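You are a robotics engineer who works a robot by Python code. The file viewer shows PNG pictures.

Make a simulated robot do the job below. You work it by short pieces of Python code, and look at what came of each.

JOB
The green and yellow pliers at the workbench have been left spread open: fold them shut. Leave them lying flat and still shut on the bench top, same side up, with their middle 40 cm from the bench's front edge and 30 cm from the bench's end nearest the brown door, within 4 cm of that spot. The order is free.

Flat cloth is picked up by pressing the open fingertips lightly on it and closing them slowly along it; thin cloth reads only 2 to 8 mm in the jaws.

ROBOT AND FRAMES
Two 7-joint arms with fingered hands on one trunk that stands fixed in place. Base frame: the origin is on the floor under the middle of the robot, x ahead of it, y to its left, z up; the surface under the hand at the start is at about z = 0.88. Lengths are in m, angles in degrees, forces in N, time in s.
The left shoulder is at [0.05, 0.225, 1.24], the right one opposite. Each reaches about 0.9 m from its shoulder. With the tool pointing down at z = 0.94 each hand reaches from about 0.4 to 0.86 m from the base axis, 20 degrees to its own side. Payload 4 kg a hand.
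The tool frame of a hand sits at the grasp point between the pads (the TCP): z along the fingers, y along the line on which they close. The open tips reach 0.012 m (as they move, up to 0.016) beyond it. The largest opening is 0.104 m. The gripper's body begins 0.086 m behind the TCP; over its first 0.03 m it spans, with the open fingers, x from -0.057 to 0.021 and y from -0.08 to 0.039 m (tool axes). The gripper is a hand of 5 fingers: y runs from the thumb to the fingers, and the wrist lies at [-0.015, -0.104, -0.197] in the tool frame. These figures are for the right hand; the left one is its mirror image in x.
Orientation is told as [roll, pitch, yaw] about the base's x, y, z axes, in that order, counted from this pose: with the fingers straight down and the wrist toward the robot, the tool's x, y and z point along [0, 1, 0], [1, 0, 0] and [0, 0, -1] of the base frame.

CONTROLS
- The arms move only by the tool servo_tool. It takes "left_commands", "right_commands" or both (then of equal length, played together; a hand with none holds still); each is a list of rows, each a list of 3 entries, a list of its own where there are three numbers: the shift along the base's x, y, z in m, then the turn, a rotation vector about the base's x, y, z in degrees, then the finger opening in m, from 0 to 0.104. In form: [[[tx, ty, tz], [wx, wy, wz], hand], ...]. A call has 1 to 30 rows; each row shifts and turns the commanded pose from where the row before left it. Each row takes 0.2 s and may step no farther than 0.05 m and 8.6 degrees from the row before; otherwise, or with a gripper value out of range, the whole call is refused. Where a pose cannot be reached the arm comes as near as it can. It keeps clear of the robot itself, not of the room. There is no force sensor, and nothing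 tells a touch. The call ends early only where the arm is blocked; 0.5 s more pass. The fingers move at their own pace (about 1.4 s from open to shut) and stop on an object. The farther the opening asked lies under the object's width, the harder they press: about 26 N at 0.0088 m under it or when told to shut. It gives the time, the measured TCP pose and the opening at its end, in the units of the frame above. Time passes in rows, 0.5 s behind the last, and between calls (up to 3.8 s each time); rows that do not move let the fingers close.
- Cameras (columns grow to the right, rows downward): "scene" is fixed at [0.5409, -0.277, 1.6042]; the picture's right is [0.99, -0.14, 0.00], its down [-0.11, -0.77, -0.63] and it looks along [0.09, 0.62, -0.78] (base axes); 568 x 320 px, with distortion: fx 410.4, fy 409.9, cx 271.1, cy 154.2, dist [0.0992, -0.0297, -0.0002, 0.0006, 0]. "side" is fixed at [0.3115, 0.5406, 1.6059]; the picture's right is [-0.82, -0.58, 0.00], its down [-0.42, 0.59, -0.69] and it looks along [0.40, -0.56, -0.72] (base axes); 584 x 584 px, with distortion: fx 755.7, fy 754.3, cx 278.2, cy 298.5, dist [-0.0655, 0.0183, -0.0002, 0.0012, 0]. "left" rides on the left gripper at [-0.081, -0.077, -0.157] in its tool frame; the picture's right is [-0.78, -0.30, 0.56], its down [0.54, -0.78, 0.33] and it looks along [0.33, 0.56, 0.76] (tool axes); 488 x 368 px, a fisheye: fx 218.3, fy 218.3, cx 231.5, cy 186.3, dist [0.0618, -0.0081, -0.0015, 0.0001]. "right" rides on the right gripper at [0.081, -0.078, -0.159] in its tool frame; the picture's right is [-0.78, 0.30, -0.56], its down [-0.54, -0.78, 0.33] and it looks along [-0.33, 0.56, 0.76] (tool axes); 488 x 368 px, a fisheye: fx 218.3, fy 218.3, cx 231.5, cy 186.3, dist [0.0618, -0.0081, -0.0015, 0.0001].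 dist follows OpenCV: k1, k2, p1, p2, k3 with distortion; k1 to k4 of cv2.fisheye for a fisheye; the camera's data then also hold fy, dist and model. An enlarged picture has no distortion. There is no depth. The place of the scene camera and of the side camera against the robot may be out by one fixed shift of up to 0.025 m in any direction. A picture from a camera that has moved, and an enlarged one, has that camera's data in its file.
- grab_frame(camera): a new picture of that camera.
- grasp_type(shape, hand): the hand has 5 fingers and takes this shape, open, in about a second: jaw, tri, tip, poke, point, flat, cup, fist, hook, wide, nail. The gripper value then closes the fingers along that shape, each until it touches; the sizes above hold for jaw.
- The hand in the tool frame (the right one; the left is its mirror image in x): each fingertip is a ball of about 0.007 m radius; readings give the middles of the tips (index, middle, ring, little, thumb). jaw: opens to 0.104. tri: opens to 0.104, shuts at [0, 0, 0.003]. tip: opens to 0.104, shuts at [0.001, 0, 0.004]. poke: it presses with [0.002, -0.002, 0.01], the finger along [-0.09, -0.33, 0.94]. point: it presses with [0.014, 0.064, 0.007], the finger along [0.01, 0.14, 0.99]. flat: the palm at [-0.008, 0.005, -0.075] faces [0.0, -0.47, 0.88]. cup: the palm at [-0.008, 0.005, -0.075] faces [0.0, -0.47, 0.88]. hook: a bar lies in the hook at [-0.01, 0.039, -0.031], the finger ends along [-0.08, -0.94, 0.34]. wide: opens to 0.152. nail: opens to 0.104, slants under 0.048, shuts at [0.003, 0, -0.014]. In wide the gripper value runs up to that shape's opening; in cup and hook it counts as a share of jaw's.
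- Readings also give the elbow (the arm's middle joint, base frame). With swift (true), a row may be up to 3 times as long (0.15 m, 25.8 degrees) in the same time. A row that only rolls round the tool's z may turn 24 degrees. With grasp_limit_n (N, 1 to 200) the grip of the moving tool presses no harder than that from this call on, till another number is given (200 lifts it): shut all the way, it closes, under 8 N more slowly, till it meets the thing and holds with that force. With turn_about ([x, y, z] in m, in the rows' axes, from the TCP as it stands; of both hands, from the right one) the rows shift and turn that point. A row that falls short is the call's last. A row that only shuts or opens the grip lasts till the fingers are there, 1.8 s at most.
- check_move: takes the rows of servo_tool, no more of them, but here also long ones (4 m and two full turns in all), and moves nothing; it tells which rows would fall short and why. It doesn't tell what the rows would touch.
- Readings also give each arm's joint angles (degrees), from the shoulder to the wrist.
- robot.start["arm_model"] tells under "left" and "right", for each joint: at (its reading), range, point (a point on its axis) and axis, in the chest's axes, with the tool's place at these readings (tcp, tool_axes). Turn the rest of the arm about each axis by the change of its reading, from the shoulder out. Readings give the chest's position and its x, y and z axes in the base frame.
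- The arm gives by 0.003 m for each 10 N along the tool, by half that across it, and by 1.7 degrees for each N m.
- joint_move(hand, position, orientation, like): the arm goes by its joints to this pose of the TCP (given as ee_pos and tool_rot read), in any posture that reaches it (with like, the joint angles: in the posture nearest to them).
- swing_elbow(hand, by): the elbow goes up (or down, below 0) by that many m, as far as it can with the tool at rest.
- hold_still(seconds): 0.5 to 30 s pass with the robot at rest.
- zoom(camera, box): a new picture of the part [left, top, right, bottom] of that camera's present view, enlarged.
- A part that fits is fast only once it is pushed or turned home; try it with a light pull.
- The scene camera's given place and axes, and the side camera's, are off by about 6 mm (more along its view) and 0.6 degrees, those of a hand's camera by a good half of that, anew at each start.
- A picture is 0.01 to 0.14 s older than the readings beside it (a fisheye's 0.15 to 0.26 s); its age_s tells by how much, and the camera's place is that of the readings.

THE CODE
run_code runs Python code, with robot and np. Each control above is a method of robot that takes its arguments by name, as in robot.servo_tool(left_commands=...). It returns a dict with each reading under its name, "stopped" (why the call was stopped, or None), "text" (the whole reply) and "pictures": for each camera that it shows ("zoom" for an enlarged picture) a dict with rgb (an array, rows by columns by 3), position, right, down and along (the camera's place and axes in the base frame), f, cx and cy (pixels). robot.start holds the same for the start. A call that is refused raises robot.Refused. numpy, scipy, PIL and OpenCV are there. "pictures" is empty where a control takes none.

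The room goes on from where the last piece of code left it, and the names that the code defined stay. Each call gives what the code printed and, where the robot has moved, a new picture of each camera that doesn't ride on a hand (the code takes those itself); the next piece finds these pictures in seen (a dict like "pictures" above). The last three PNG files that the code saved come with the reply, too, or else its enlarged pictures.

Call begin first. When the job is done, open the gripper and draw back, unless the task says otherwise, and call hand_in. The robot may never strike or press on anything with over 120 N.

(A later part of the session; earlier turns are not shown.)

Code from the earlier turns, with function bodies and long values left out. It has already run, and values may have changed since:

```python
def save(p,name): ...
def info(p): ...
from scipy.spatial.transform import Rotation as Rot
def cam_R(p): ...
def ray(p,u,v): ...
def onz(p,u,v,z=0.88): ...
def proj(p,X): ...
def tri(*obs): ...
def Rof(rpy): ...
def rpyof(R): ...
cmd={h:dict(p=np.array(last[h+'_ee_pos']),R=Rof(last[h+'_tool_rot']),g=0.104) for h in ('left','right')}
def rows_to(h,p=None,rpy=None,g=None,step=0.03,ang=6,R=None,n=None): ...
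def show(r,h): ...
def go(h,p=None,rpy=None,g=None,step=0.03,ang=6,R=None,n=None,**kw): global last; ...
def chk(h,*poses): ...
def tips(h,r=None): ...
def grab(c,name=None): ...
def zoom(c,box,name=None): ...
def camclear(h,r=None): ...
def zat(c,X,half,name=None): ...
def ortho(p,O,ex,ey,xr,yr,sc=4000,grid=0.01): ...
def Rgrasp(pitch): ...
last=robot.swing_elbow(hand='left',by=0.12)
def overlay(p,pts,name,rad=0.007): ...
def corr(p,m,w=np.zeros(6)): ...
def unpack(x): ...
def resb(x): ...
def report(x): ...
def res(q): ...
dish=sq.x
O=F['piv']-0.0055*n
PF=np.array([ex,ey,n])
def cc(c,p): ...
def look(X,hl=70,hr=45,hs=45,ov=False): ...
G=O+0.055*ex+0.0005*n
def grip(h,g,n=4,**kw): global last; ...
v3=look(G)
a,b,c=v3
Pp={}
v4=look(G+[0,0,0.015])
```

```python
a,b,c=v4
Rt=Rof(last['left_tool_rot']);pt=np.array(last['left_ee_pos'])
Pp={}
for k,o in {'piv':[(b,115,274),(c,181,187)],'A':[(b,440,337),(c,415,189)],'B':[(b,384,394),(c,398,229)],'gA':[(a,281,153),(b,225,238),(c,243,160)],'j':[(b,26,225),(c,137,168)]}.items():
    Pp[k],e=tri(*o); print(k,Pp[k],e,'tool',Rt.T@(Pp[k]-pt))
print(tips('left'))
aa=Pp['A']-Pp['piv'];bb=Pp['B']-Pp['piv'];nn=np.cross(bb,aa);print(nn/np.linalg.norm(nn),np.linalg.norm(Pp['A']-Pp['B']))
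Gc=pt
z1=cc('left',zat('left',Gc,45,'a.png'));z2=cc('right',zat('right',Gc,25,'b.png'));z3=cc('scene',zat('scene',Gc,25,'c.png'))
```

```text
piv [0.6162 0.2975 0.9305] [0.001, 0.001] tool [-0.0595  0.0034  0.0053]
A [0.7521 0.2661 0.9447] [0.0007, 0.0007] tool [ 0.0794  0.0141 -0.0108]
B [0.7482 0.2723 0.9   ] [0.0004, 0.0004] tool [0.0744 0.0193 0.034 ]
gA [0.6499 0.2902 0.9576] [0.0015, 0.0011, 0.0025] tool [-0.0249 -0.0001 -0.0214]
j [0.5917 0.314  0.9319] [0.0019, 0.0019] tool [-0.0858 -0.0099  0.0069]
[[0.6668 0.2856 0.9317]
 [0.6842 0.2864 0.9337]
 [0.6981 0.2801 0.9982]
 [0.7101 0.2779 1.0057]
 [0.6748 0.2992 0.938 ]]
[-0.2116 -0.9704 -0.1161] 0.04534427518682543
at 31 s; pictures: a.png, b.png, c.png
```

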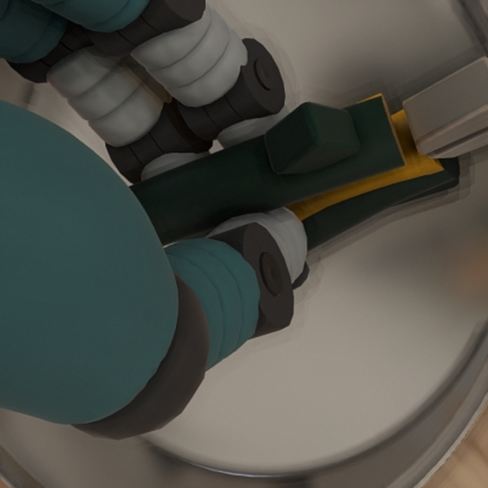

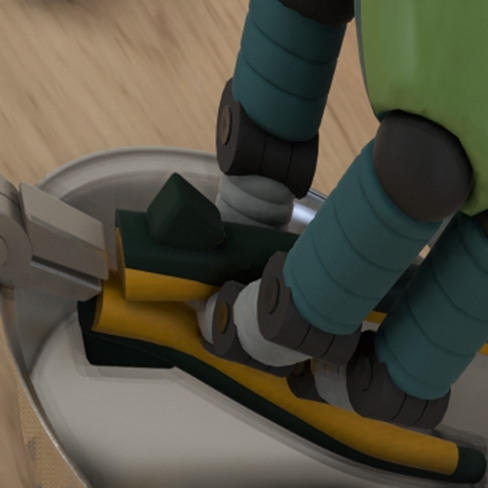

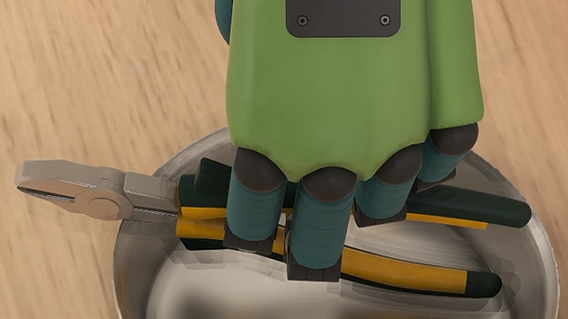

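```python
go('left',cmd['left']['p']+[-0.002,0,0.012],step=0.003)
print(last['left_fingertips'])
v5=look(G+[0,0,0.015])
```

```text
left t 32.9 pos [0.6742, 0.2923, 0.9517] rot [0.6, 13.8, -97.0] gap 0.0033 stopped None
[[-0.0092, 0.0065, 0.0016], [0.0091, 0.0015, 0.0003], [0.0263, -0.0049, -0.0665], [0.0367, -0.0055, -0.0703], [-0.0001, -0.0044, 0.0]]
at 33 s; pictures: scene, side, a.png, b.png, c.png
```

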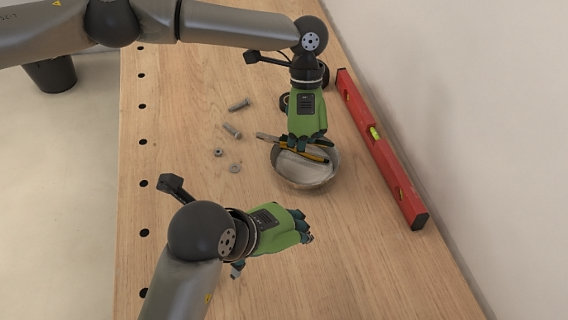

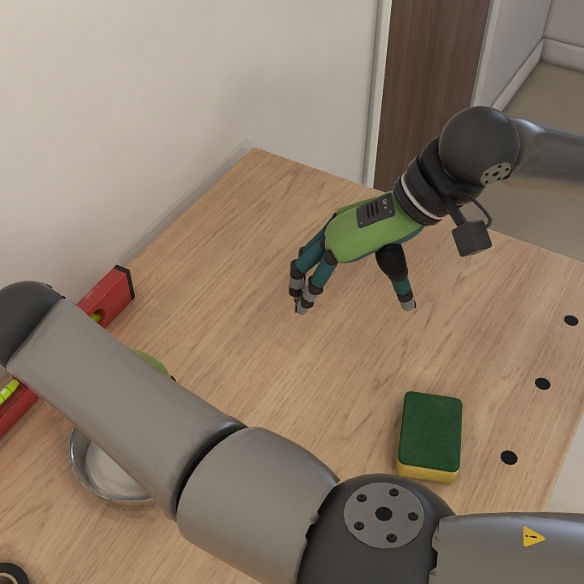

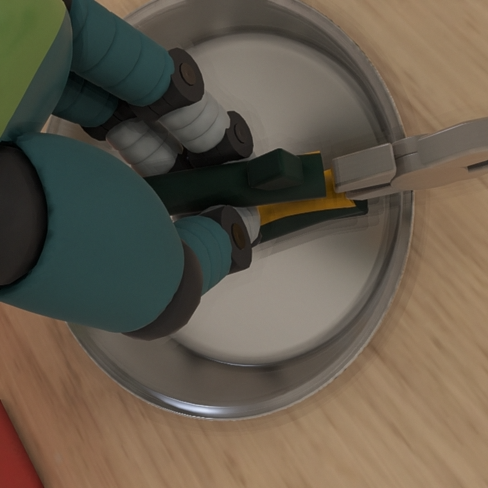

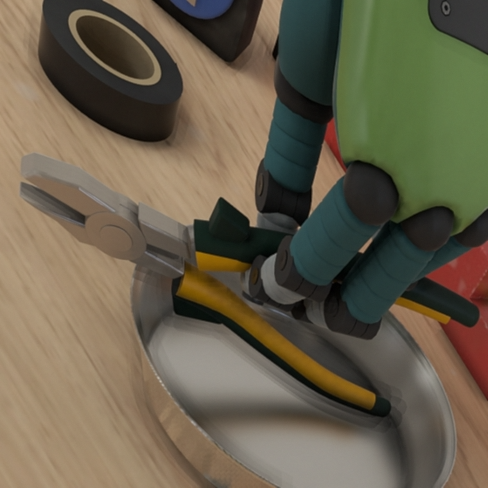

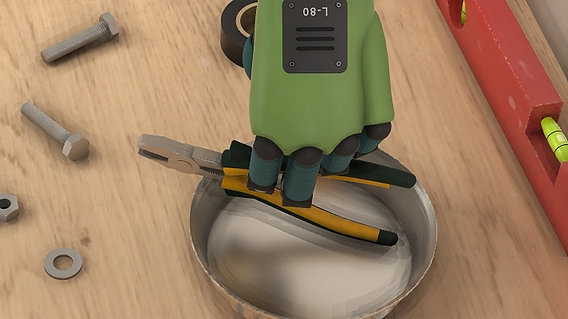

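```python
a,b,c=v5
def meas(D):
    Rt=Rof(last['left_tool_rot']);pt=np.array(last['left_ee_pos']);Pp={}
    for k,o in D.items():
        Pp[k],e=tri(*o); print(k,Pp[k],e,'tool',Rt.T@(Pp[k]-pt),'r dish',round(np.hypot(*(Pp[k][:2]-dish[:2])),4))
    if all(k in Pp for k in('A','B','piv')):
        aa=Pp['A']-Pp['piv'];bb=Pp['B']-Pp['piv'];nn=np.cross(bb,aa);print('normal',nn/np.linalg.norm(nn),'tips apart',np.linalg.norm(Pp['A']-Pp['B']))
    return Pp
Pp=meas({'piv':[(b,114,240),(c,180,165)],'A':[(b,470,316),(c,409,181)],'B':[(b,382,408),(c,391,239)],'gA':[(a,282,152),(b,222,198),(c,238,142)],'j':[(b,23,175),(c,140,144)]})
print(tips('left'))
Gc=np.array(last['left_ee_pos'])
z1=cc('left',zat('left',Gc,45,'a.png'));z2=cc('right',zat('right',Gc,25,'b.png'));z3=cc('scene',zat('scene',Gc,25,'c.png'))
```

```text
piv [0.6175 0.3065 0.9383] [0.0026, 0.0026] tool [-0.0582 -0.0038  0.0141] r dish 0.0832
A [0.7416 0.2512 0.9715] [0.0003, 0.0003] tool [ 0.0722  0.0269 -0.0262] r dish 0.053
B [0.742  0.2645 0.9002] [0.0008, 0.0008] tool [0.0703 0.0311 0.0462] r dish 0.0506
gA [0.6461 0.2939 0.9695] [0.003, 0.0008, 0.0035] tool [-0.0279 -0.0025 -0.018 ] r dish 0.052
j [0.5952 0.3267 0.9395] [0.0018, 0.0018] tool [-0.0828 -0.0209  0.0168] r dish 0.1125
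normal [-0.3617 -0.9162 -0.1724] tips apart 0.07252602516330249
[[0.6644 0.2876 0.9485]
 [0.6831 0.2898 0.9511]
 [0.6983 0.2781 1.0177]
 [0.7085 0.2765 1.0217]
 [0.6746 0.2966 0.9527]]
at 33 s; pictures: a.png, b.png, c.png
```

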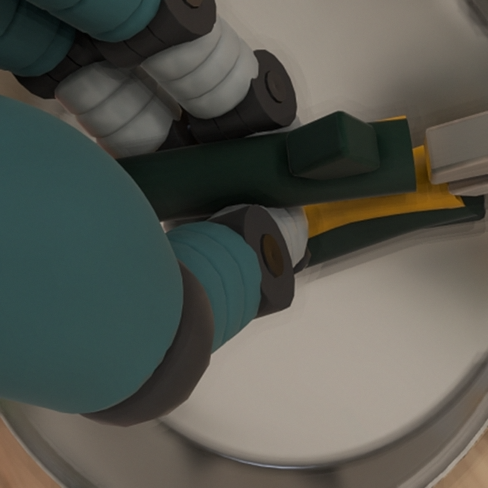

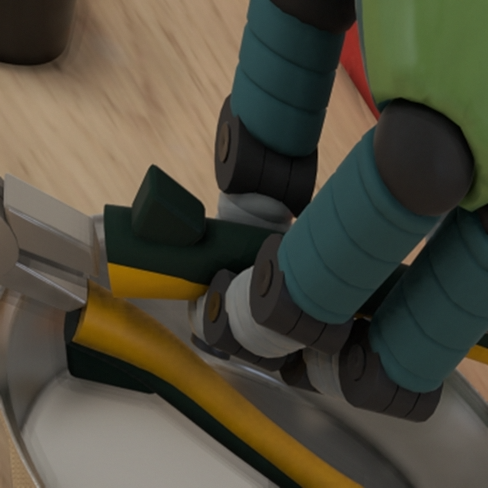

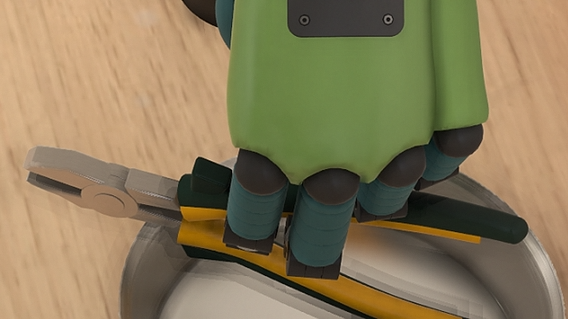

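```python
go('left',cmd['left']['p']+[-0.001,0,0.008],step=0.002)
print(last['left_fingertips'])
v6=look(G+[0,0,0.015])
```

```text
left t 34.3 pos [0.6726, 0.291, 0.9579] rot [0.5, 13.8, -97.0] gap 0.003 stopped None
[[-0.0087, 0.0059, 0.0027], [0.011, -0.0008, 0.0017], [0.0263, -0.0049, -0.0665], [0.0367, -0.0055, -0.0703], [-0.0013, -0.003, -0.0005]]
at 34 s; pictures: scene, side, a.png, b.png, c.png
```

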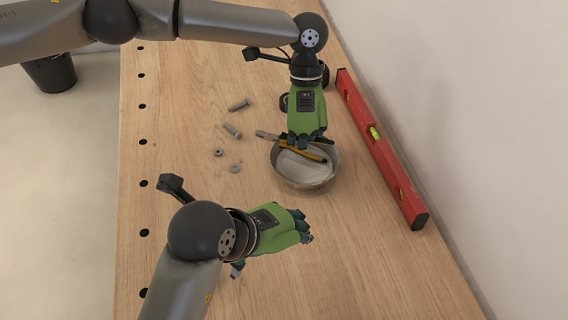

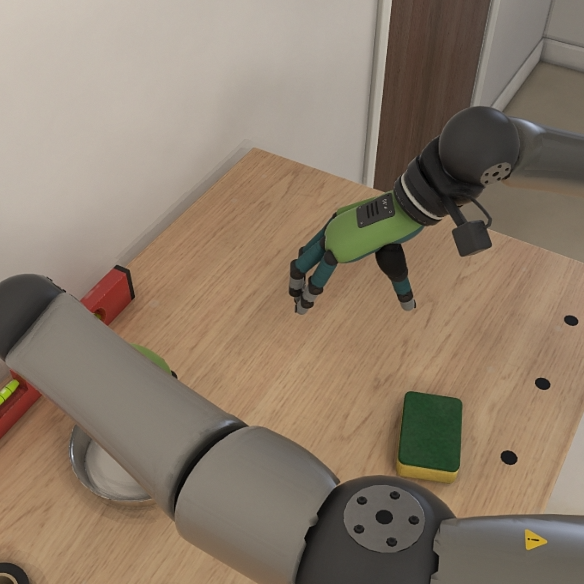

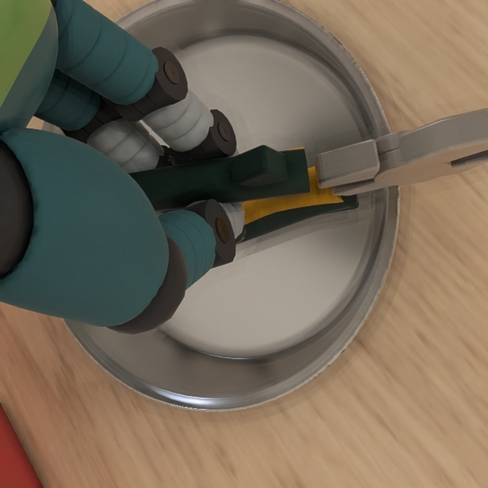

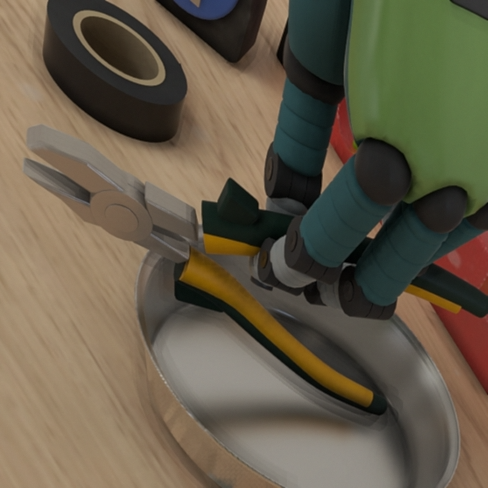

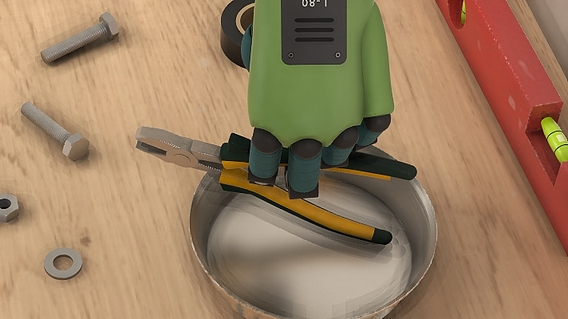

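```python
a,b,c=v6
Pp=meas({'piv':[(b,120,219),(c,179,157)],'A':[(b,484,306),(c,410,172)],'B':[(b,380,405),(c,385,238)],'gA':[(a,266,147),(b,232,178),(c,234,134)],'j':[(b,28,143),(c,138,136)]})
print(tips('left'))
Gc=np.array(last['left_ee_pos'])
z1=cc('left',zat('left',Gc,45,'a.png'));z2=cc('right',zat('right',Gc,28,'b.png'))
```

```text
piv [0.6168 0.3066 0.9463] [0.0022, 0.0022] tool [-0.0574 -0.0056  0.0128] r dish 0.0839
A [0.7414 0.2504 0.979 ] [0.0012, 0.0012] tool [ 0.0735  0.0259 -0.0275] r dish 0.053
B [0.7384 0.2654 0.9009] [0.0006, 0.0006] tool [0.0679 0.0305 0.0518] r dish 0.0469
gA [0.6442 0.2921 0.9788] [0.0021, 0.0009, 0.0027] tool [-0.0282 -0.0027 -0.0212] r dish 0.0529
j [0.5933 0.3228 0.9526] [0.0008, 0.0008] tool [-0.0827 -0.02    0.0096] r dish 0.1122
normal [-0.3696 -0.9151 -0.1613] tips apart 0.07958135493731841
[[0.6634 0.287  0.9538]
 [0.6837 0.2908 0.9565]
 [0.6968 0.2768 1.0239]
 [0.707  0.2752 1.0278]
 [0.6716 0.2939 0.9591]]
at 34 s; pictures: a.png, b.png
```

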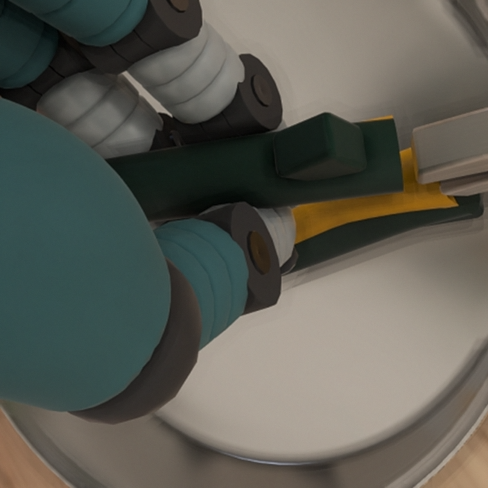

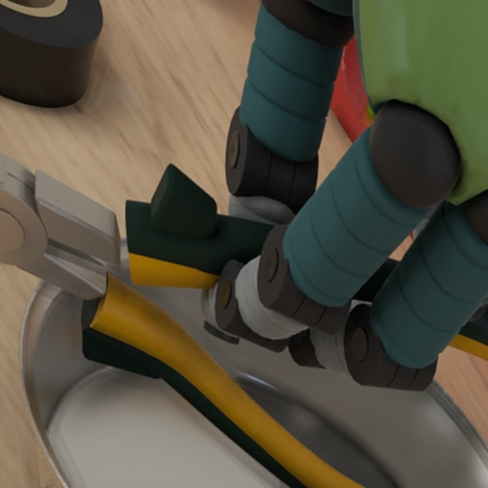

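```python
chk('left',(cmd['left']['p']+[-0.004,0,0.035],rpyof(cmd['left']['R'])),(cmd['left']['p']+[-0.008,0,0.07],rpyof(cmd['left']['R'])))
go('left',cmd['left']['p']+[-0.004,0,0.035],step=0.004)
print(last['left_fingertips'],camclear('left'))
v7=look(G+[0,0,0.035],hl=80,hr=55,hs=50)
```

```text
every row is in reach
left fingertips at the last pose, as now bent (base frame): [[0.656, 0.288, 1.024], [0.676, 0.291, 1.028], [0.689, 0.278, 1.094], [0.7, 0.276, 1.098], [0.664, 0.295, 1.029]]
left t 36.6 pos [0.6697, 0.2934, 0.994] rot [0.5, 13.8, -97.0] gap 0.0025 stopped None
[[-0.0056, 0.0067, 0.0032], [0.011, -0.0008, 0.0017], [0.0263, -0.0049, -0.0665], [0.0367, -0.0055, -0.0703], [-0.0008, -0.0031, 0.0]] 0.05530815675159217
at 37 s; pictures: scene, side, a.png, b.png, c.png
```

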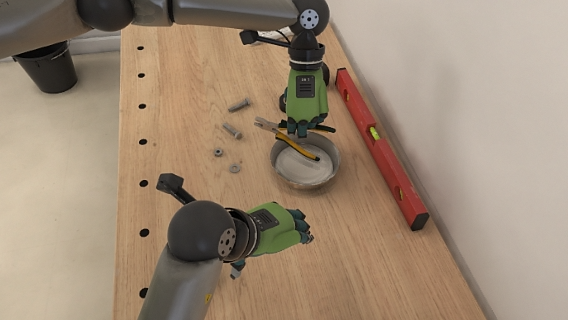

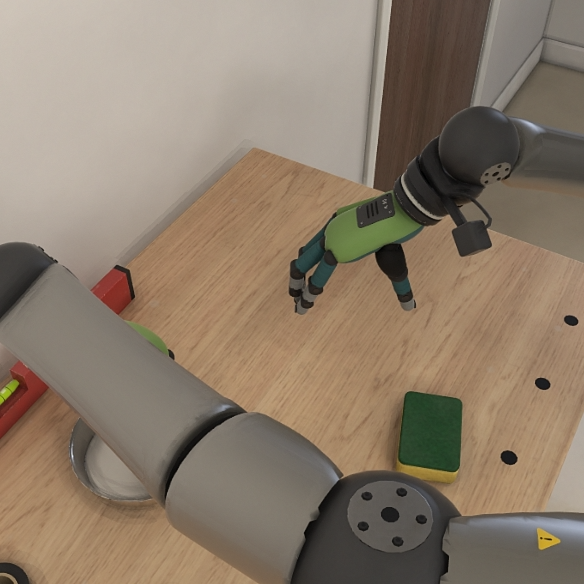

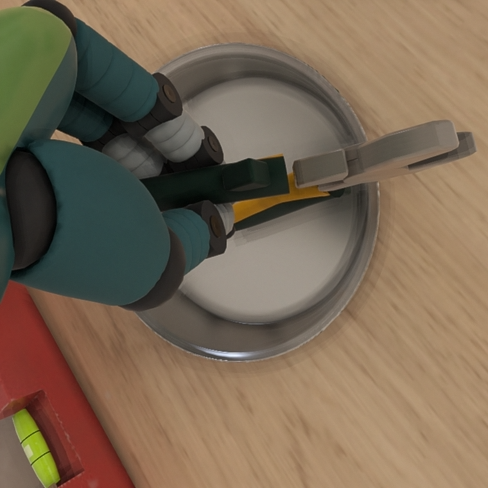

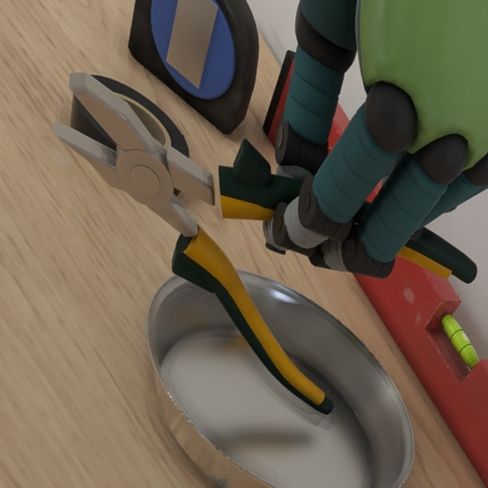

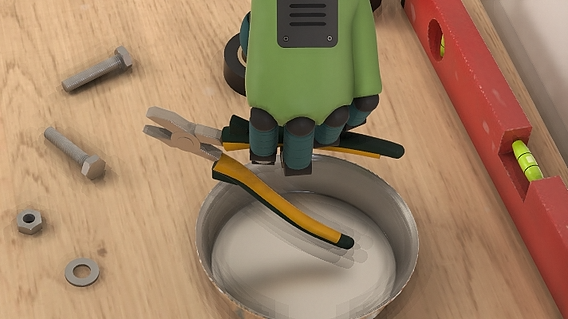

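```python
a,b,c=v7
Pp=meas({'piv':[(b,142,181),(c,181,136)],'A':[(b,468,272),(c,398,151)],'B':[(b,326,406),(c,347,243)],'gA':[(a,250,160),(b,246,139),(c,234,116)]})
go('left',cmd['left']['p']+[-0.004,0,0.035],step=0.005)
print(last['left_fingertips'],camclear('left'))
v8=look(G+[0,0,0.06],hl=80,hr=60,hs=50)
```

```text
piv [0.615  0.3114 0.979 ] [0.0037, 0.0037] tool [-0.0566 -0.0073  0.0168] r dish 0.0876
A [0.7404 0.2532 1.0125] [0.0012, 0.0012] tool [ 0.0753  0.026  -0.0248] r dish 0.0512
B [0.7215 0.2691 0.9054] [0.001, 0.001] tool [0.0537 0.0384 0.0823] r dish 0.0299
gA [0.6427 0.2945 1.0127] [0.0021, 0.0012, 0.0028] tool [-0.0268 -0.0023 -0.0189] r dish 0.0553
normal [-0.4062 -0.9116 -0.0639] tips apart 0.1099231071085245
left t 38.5 pos [0.666, 0.2937, 1.0275] rot [0.5, 13.8, -97.0] gap 0.0023 stopped None
[[-0.0055, 0.0052, 0.0031], [0.011, -0.0008, 0.0017], [0.0263, -0.0049, -0.0665], [0.0367, -0.0055, -0.0703], [-0.0008, -0.0031, 0.0]] 0.05238343610303539
at 38 s; pictures: scene, side, a.png, b.png, c.png
```

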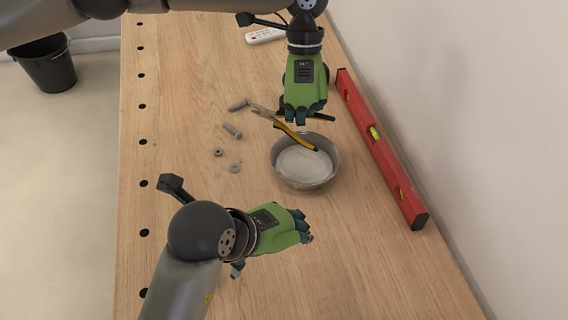

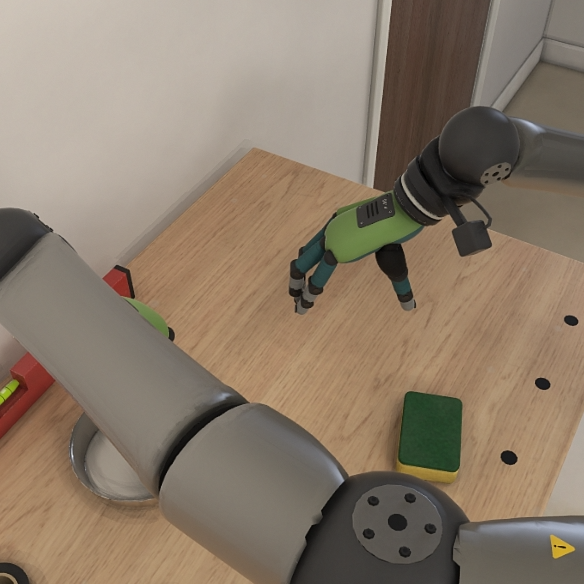

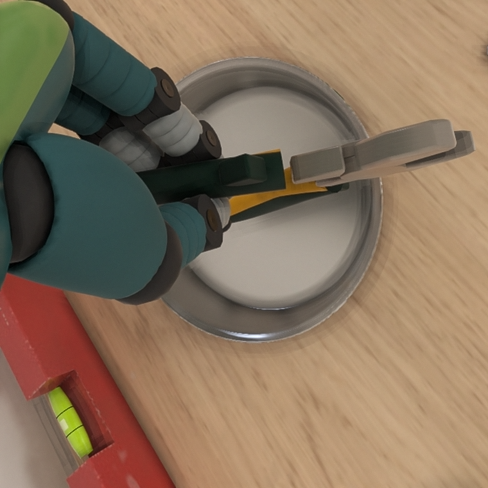

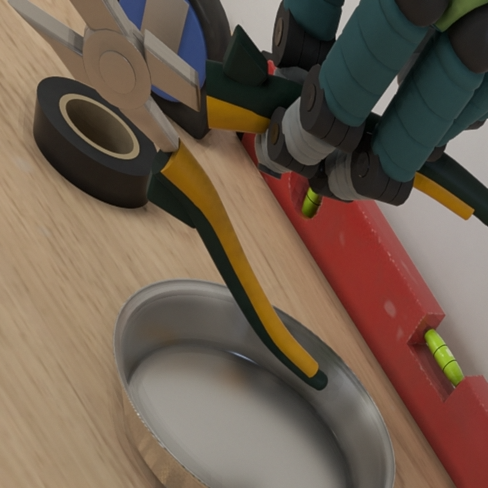

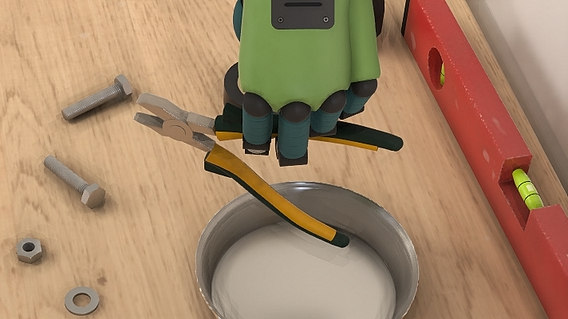

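```python
a,b,c=v8
Pp=meas({'piv':[(b,112,70),(c,178,131)],'B':[(b,320,381),(c,342,240)],'gA':[(a,246,155),(b,238,25),(c,233,106)]})
Rz=lambda d: Rot.from_euler('z',d,degrees=True).as_matrix()
Rc=cmd['left']['R'].copy()
p1=cmd['left']['p']+[0,0,0.008]
chk('left',([0.668,0.20,1.038],rpyof(Rz(30)@Rc)),([0.70,0.08,1.036],rpyof(Rz(65)@Rc)),([0.72,0.02,1.0],rpyof(Rz(90)@Rc)),([0.73,0.0,0.915],rpyof(Rz(90)@Rc)))
chk('right',([0.66,-0.27,1.04],[0,0,55]))
go('right',[0.66,-0.27,1.04],[0,0,55],step=0.04)
go('left',[0.668,0.20,1.038],R=Rz(30)@Rc,step=0.008,ang=2.5)
go('left',[0.70,0.08,1.036],R=Rz(65)@Rc,step=0.008,ang=2.5)
print(last['left_fingertips'],camclear('left'),last['left_elbow'])
v9=look(cmd['left']['p']+[0,0,-0.03],hl=80,hr=60,hs=55)
```

```text
piv [0.6122 0.3133 1.0119] [0.0009, 0.0009] tool [-0.0559 -0.0089  0.0177] r dish 0.0911
B [0.7156 0.2696 0.9378] [0.0021, 0.0021] tool [0.0514 0.0387 0.0833] r dish 0.024
gA [0.6397 0.2952 1.046 ] [0.0026, 0.002, 0.0041] tool [-0.0261 -0.0027 -0.0186] r dish 0.0582
every row is in reach
left fingertips at the last pose, as now bent (base frame): [[0.735, -0.006, 0.913], [0.733, 0.011, 0.916], [0.745, 0.024, 0.982], [0.748, 0.035, 0.986], [0.728, 0.0, 0.917]]
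every row is in reach
right fingertips at the last pose, as now bent (base frame): [[0.687, -0.217, 1.037], [0.702, -0.226, 1.036], [0.716, -0.236, 1.04], [0.727, -0.246, 1.059], [0.625, -0.317, 1.038]]
right t 40.5 pos [0.6566, -0.2688, 1.0391] rot [0.1, -0.1, 55.2] gap 0.1039 stopped None
left t 43.4 pos [0.6704, 0.1984, 1.0397] rot [0.2, 13.8, -67.0] gap 0.0 stopped None
left t 47.1 pos [0.7026, 0.0813, 1.0396] rot [0.4, 13.9, -32.3] gap 0.0 stopped None
[[-0.0056, 0.0047, 0.002], [0.0109, -0.004, 0.0002], [0.0263, -0.0049, -0.0665], [0.0367, -0.0055, -0.0703], [-0.0002, -0.0035, 0.0018]] 0.10744766167767446 [0.389, 0.2995, 1.2938]
at 47 s; pictures: scene, side, a.png, b.png, c.png
```

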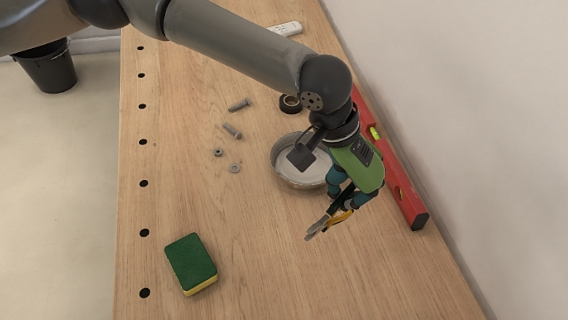

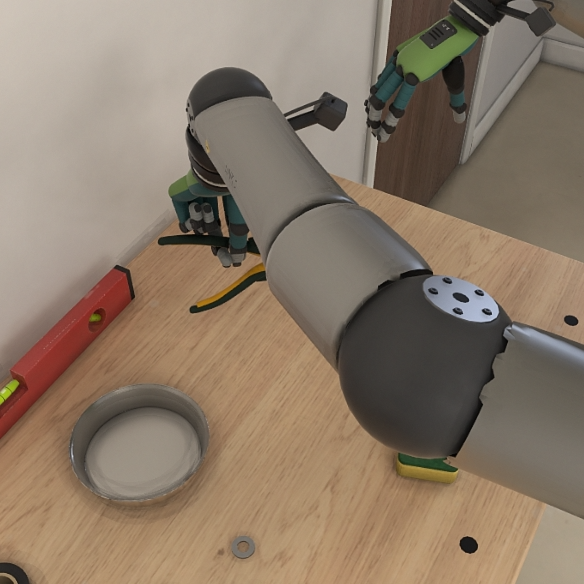

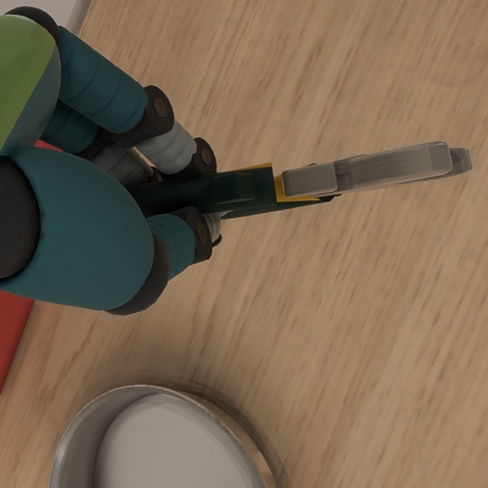

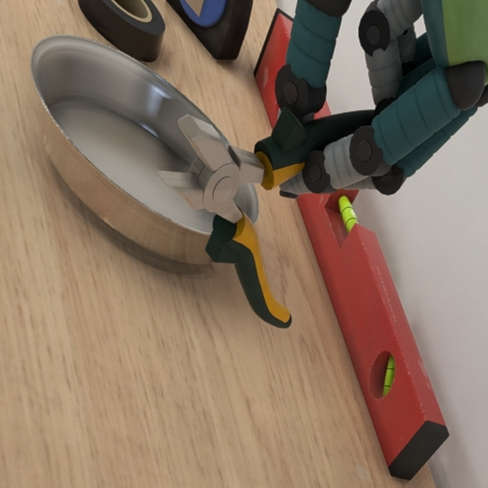

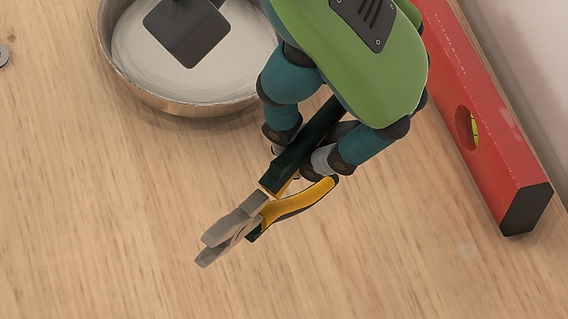

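```python
go('left',[0.72,0.0,0.99],R=Rz(87)@Rc,step=0.008,ang=2.5)
print(last['left_fingertips'],camclear('left'),last['left_elbow'])
v10=look(cmd['left']['p']+[0,0,-0.04],hl=80,hr=65,hs=55)
```

```text
left t 49.9 pos [0.7213, 0.0003, 0.9919] rot [0.3, 13.6, -10.0] gap 0.0 stopped None
[[-0.008, 0.0042, 0.0037], [0.0093, -0.0045, 0.0011], [0.0263, -0.0049, -0.0665], [0.0367, -0.0055, -0.0703], [-0.0012, -0.0032, 0.0009]] 0.1074476616776744 [0.3993, 0.2039, 1.264]
at 50 s; pictures: scene, side, a.png, b.png, c.png
```

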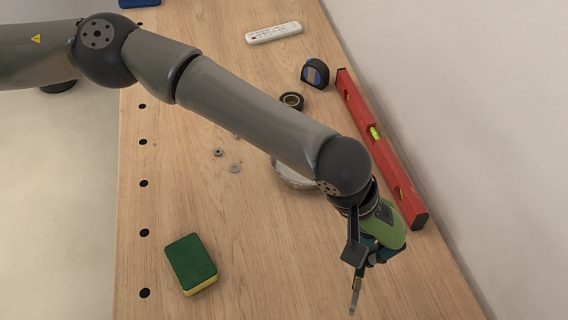

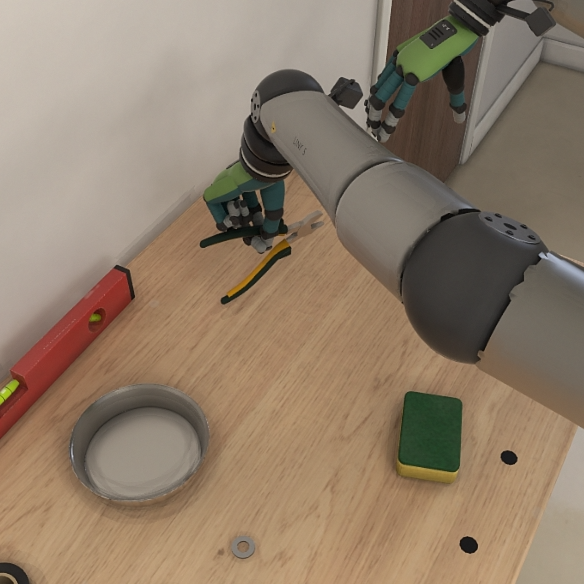

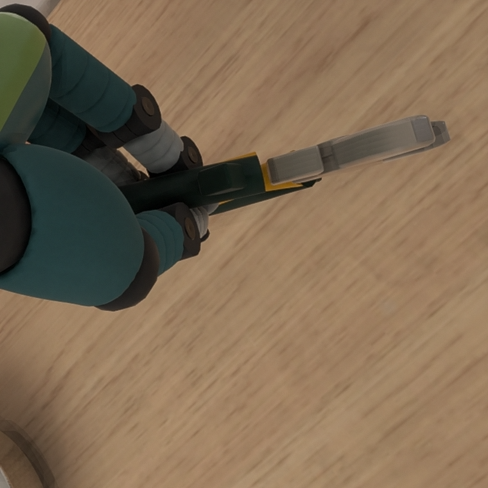

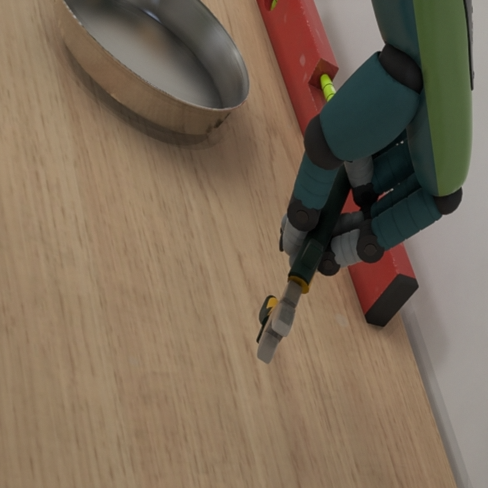

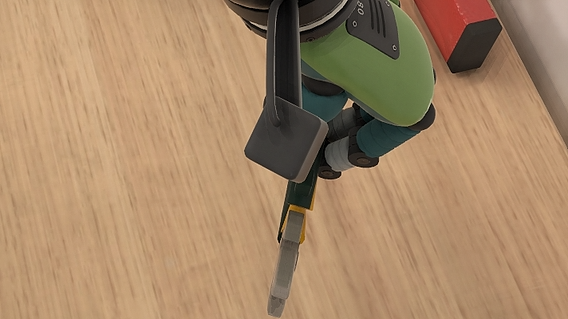

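```python
d10=cc('side',zat('side',[0.72,0.0,0.95],80,'a.png'))
b10=cc('right',zat('right',[0.72,0.0,0.95],35,'b.png'))
print(tips('left'))
```

```text
[[ 0.7231 -0.0081  0.9873]
 [ 0.7184  0.0103  0.9919]
 [ 0.7365  0.024   1.0578]
 [ 0.7387  0.0341  1.0617]
 [ 0.7178 -0.0003  0.9918]]
at 50 s; pictures: a.png, b.png
```

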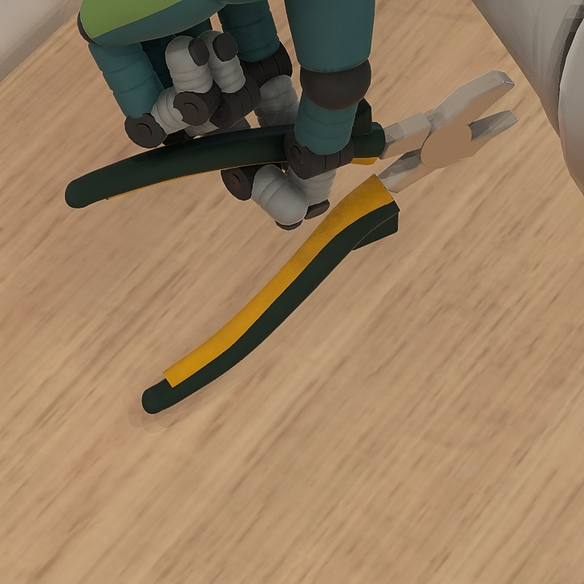

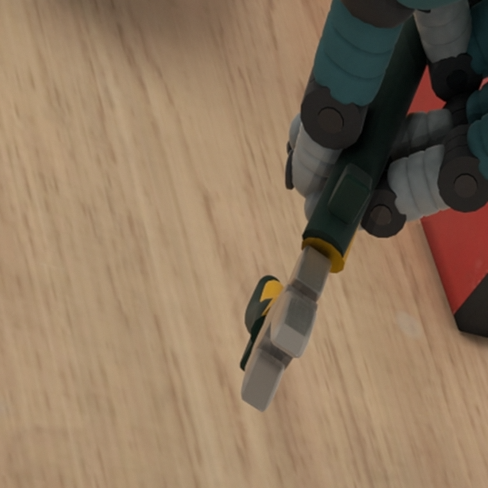

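```python
a,b,c=v10
Pp=meas({'B':[(d10,153,402),(b10,268,284)],'j1':[(d10,507,76),(b10,287,347),(c,274,300),(a,425,130)],'j2':[(d10,514,117),(b10,255,402),(a,445,131)],'gB':[(d10,397,230),(b10,243,368)],'yA':[(d10,380,143),(b10,322,254),(c,295,217),(a,268,172)]})
nn=np.cross(Pp['B']-Pp['yA'],Pp['j1']-Pp['yA']);nn/=np.linalg.norm(nn);print(nn)
def onplane(p,u,v,O_,n_):
    o,d=ray(p,u,v);return o+d*((O_-o)@n_)/(d@n_)
print('A',onplane(d10,77,195,Pp['yA'],nn),'piv',onplane(d10,446,146,Pp['yA'],nn))
chk('left',([0.715,0.0,0.94],[0,-10,-10]),([0.705,0.0,0.912],[0,-25,-10]),([0.69,0.0,0.897],[0,-25,-10]))
```

```text
B [0.7539 0.0451 0.9075] [0.001, 0.001] tool [0.0494 0.0435 0.0766] r dish 0.2321
j1 [ 0.6897 -0.0792  1.    ] [0.0002, 0.0014, 0.0026, 0.0014] tool [-0.0838 -0.0187 -0.0043] r dish 0.3479
j2 [ 0.6893 -0.0821  0.9817] [0.0016, 0.0015, 0.0003] tool [-0.0868 -0.0143  0.0135] r dish 0.3509
gB [ 0.7089 -0.0395  0.9495] [0.0012, 0.0012] tool [-0.0416  0.0048  0.0422] r dish 0.3087
yA [ 0.7127 -0.0351  0.9914] [0.0014, 0.0022, 0.0021, 0.0009] tool [-0.0364 -0.0022  0.0008] r dish 0.3046
[-0.8865  0.4628  0.0067]
A [0.7635 0.0619 1.0109] piv [ 0.7005 -0.0582  0.978 ]
every row is in reach
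left fingertips at the last pose, as now bent (base frame): [[0.696, -0.008, 0.897], [0.691, 0.009, 0.897], [0.665, 0.031, 0.957], [0.665, 0.042, 0.961], [0.69, -0.001, 0.897]]
at 50 s; pictures: scene, side
```

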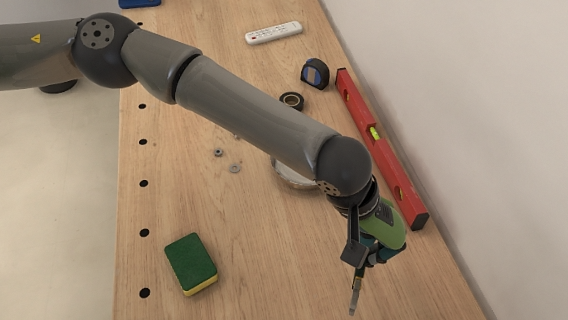

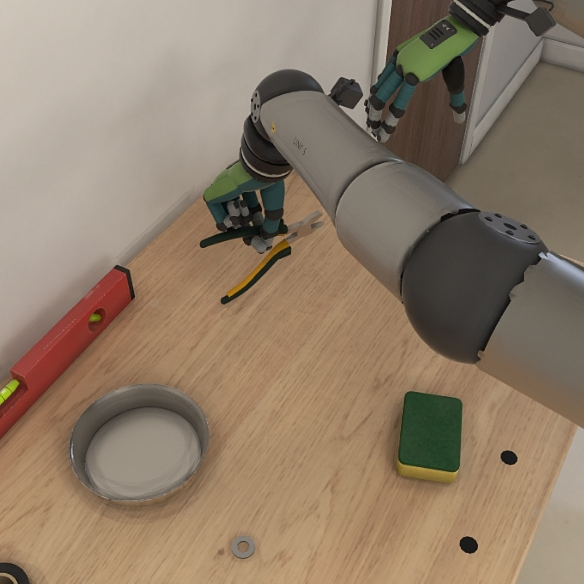

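```python
hh=np.array([0.463,0.886,0]);nt=np.array([0.886,-0.463,0])
Rl=cmd['left']['R'].copy(); P0=cmd['left']['p'].copy()
lean=lambda d: Rot.from_rotvec(-np.radians(d)*hh).as_matrix()@Rl
def lp(off,z): 
    p=P0+0.004*nt-off*nt; p[2]=z; return p
go('left',lp(0.0,0.967),R=lean(6),step=0.005,ang=2)
go('left',lp(0.018,0.945),R=lean(20),step=0.004,ang=2)
print(last['left_fingertips'])
def look2(X,hl=80,hr=40,hs=80):
    a=cc('left',zat('left',X,hl,'a.png'));b=cc('right',zat('right',X,hr,'b.png'));d=cc('side',zat('side',X,hs,'c.png'))
    return a,b,d
v11=look2([0.72,0,0.92])
```

```text
left t 51.3 pos [0.7261, -0.0041, 0.9683] rot [-1.6, 8.1, -10.4] gap 0.0 stopped None
left t 53.2 pos [0.7095, 0.0059, 0.9463] rot [-5.6, -5.2, -10.4] gap 0.0 stopped None
[[-0.0091, 0.0033, 0.003], [0.0093, -0.0045, 0.0011], [0.0263, -0.0049, -0.0665], [0.0367, -0.0055, -0.0703], [-0.0012, -0.0032, 0.0009]]
at 53 s; pictures: scene, side, a.png, b.png, c.png
```

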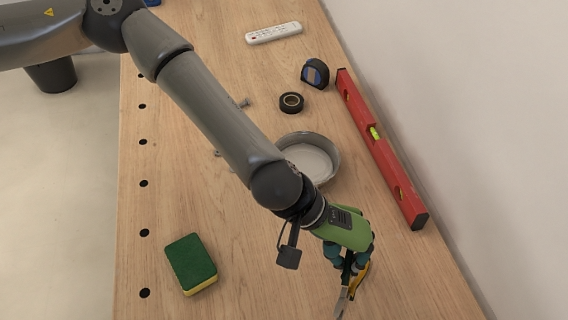

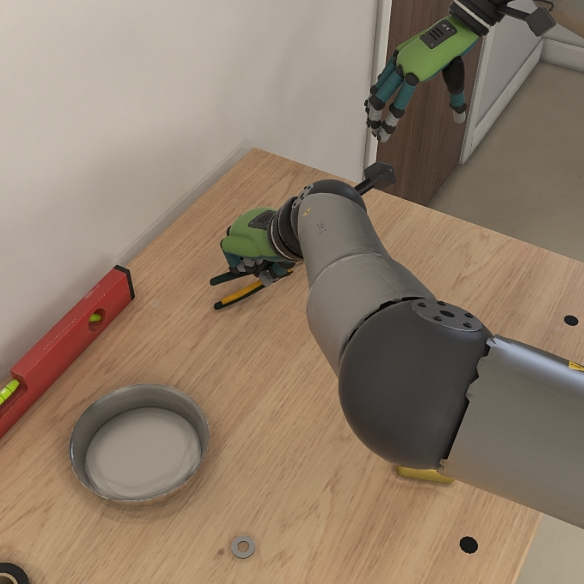

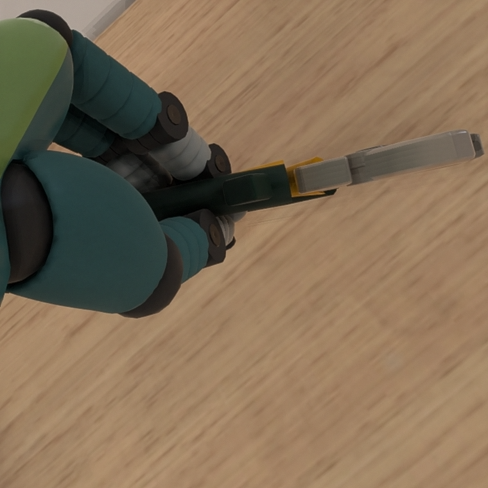

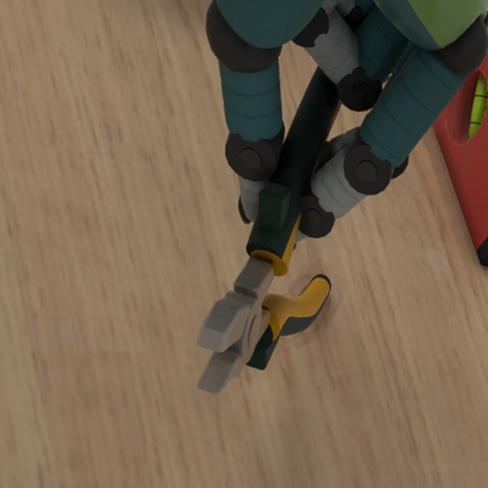

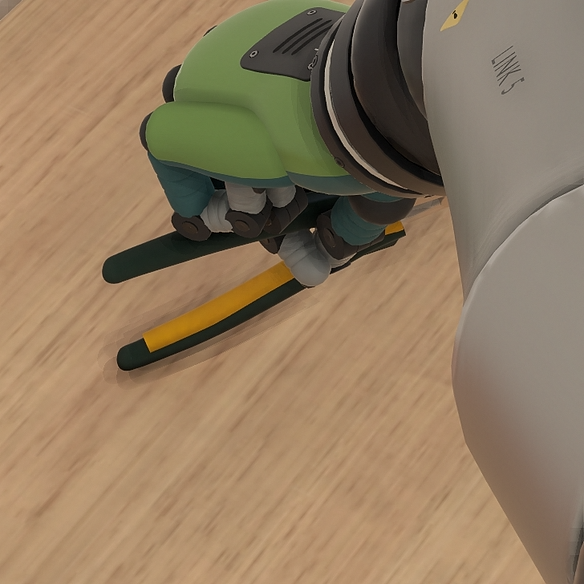

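```python
go('left',lp(0.031,0.918),R=lean(42),step=0.004,ang=2)
print(last['left_fingertips'],last['left_elbow'])
Rt=Rof(last['left_tool_rot']);print('wrist',np.array(last['left_ee_pos'])+Rt@np.array([0.015,-0.104,-0.197]))
v12=look2([0.71,0,0.905])
```

```text
left t 55.9 pos [0.6973, 0.0112, 0.9195] rot [-12.9, -26.4, -8.4] gap 0.0 stopped None
[[-0.0091, 0.0033, 0.003], [0.009, -0.0043, 0.0009], [0.0263, -0.0049, -0.0665], [0.0367, -0.0055, -0.0703], [-0.0012, -0.0032, 0.0009]] [0.3688, 0.3564, 1.1698]
wrist [0.5307 0.095  1.0423]
at 56 s; pictures: scene, side, a.png, b.png, c.png
```

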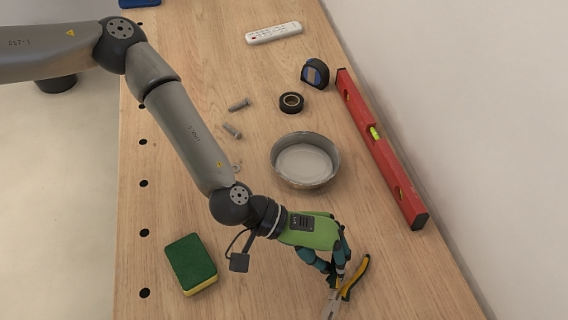

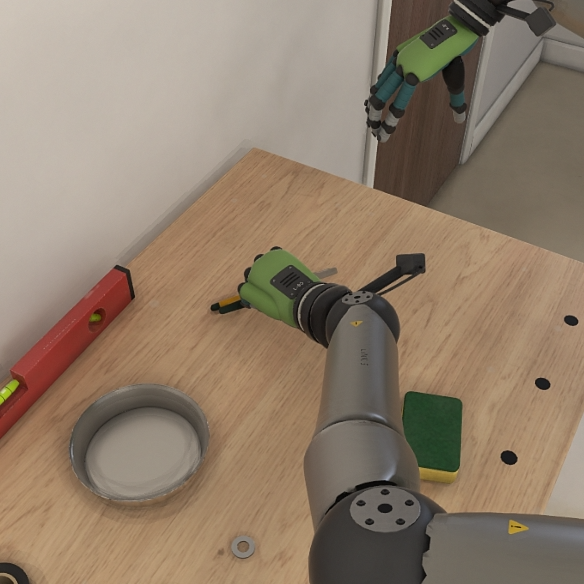

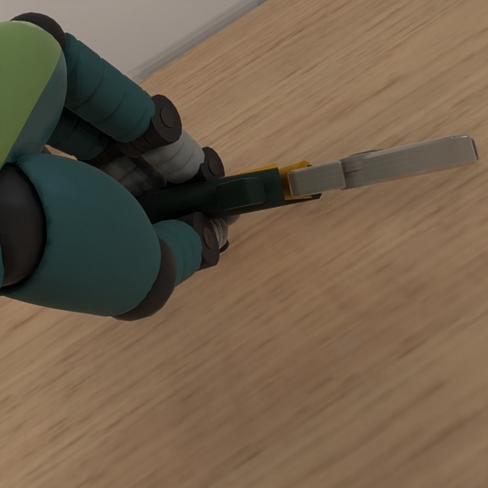

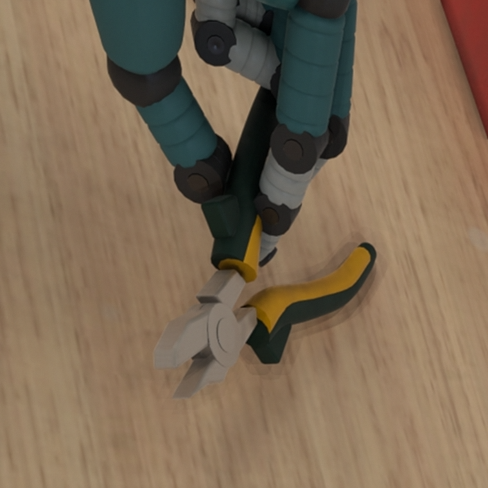

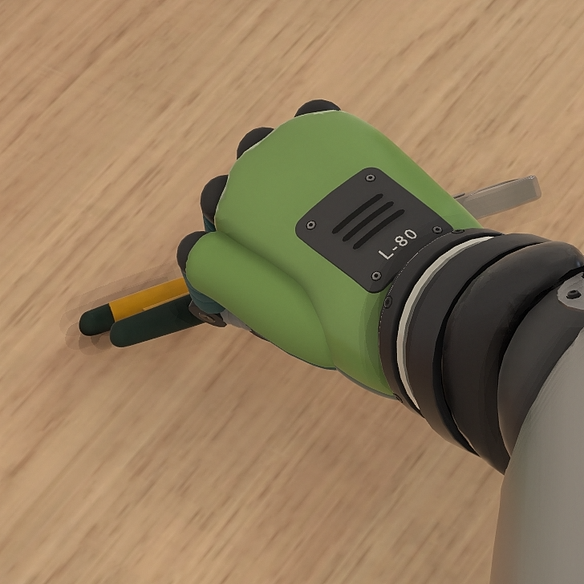

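```python
go('left',lp(0.035,0.912),R=lean(50),step=0.003,ang=2)
grip('left',0.036,n=8)
print(tips('left'))
v13=look2([0.705,0,0.9])
```

```text
left t 57.1 pos [0.6953, 0.0135, 0.9135] rot [-15.9, -33.7, -6.9] gap 0.0 stopped None
left t 60.8 pos [0.6953, 0.0135, 0.9133] rot [-16.0, -33.8, -6.9] gap 0.0377 stopped None
[[-0.0094, 0.0244, 0.0038], [0.0092, 0.0253, 0.0039], [0.0251, -0.0069, -0.0544], [0.0369, -0.0095, -0.0617], [0.0, -0.0277, 0.0036]]
[[0.7148 0.001  0.926 ]
 [0.7206 0.0183 0.9222]
 [0.6692 0.0561 0.9472]
 [0.6666 0.0698 0.9488]
 [0.6742 0.015  0.895 ]]
at 61 s; pictures: scene, side, a.png, b.png, c.png
```

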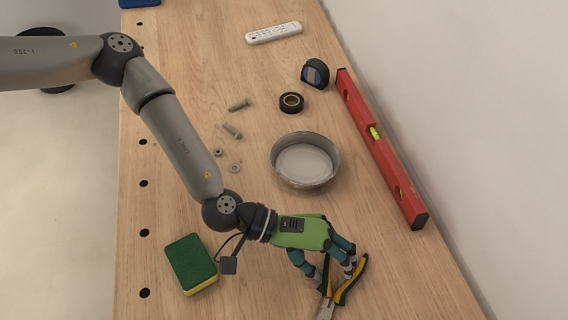

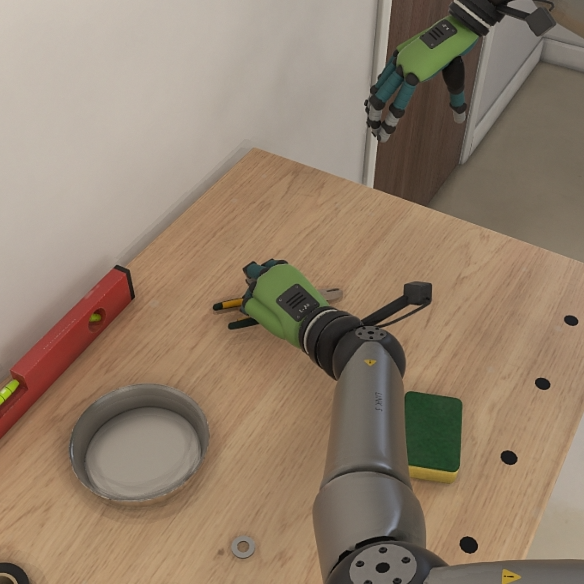

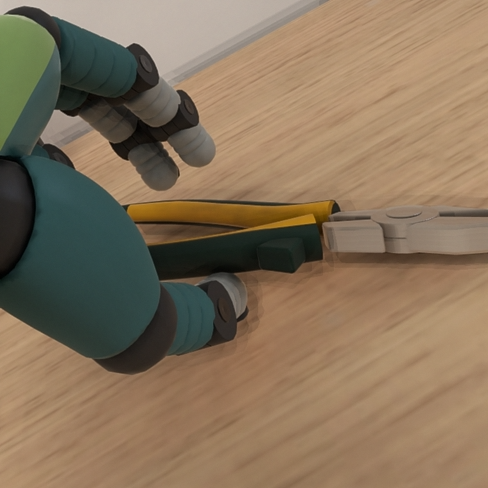

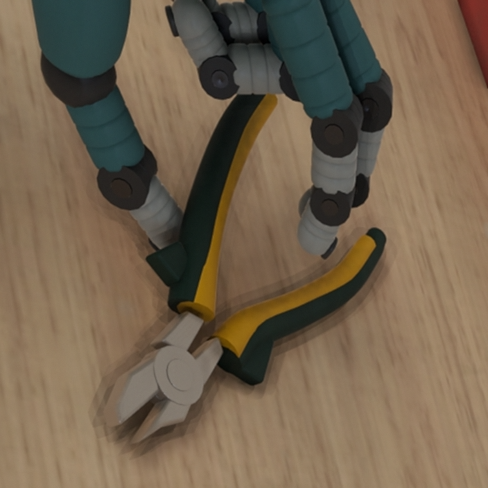

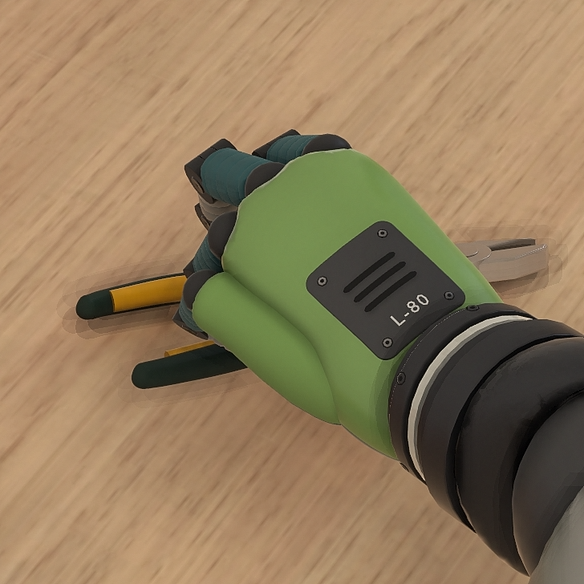

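```python
th=np.array([0,-0.0277,0.0036]); tp=cmd['left']['p']+cmd['left']['R']@th
print(tp)
tp2=tp-0.02*nt+[0,0,-0.001]
go('left',tp2-lean(42)@th,R=lean(42),step=0.002,ang=1)
print(tips('left'))
v14=look2([0.705,0,0.89])
```

```text
[0.6715 0.0159 0.8937]
left t 63.2 pos [0.6788, 0.021, 0.9096] rot [-12.9, -26.7, -8.3] gap 0.0359 stopped None
[[0.6996 0.0078 0.9191]
 [0.7049 0.0254 0.9157]
 [0.6569 0.0612 0.9489]
 [0.6545 0.0748 0.9517]
 [0.6571 0.0233 0.8947]]
at 63 s; pictures: scene, side, a.png, b.png, c.png
```

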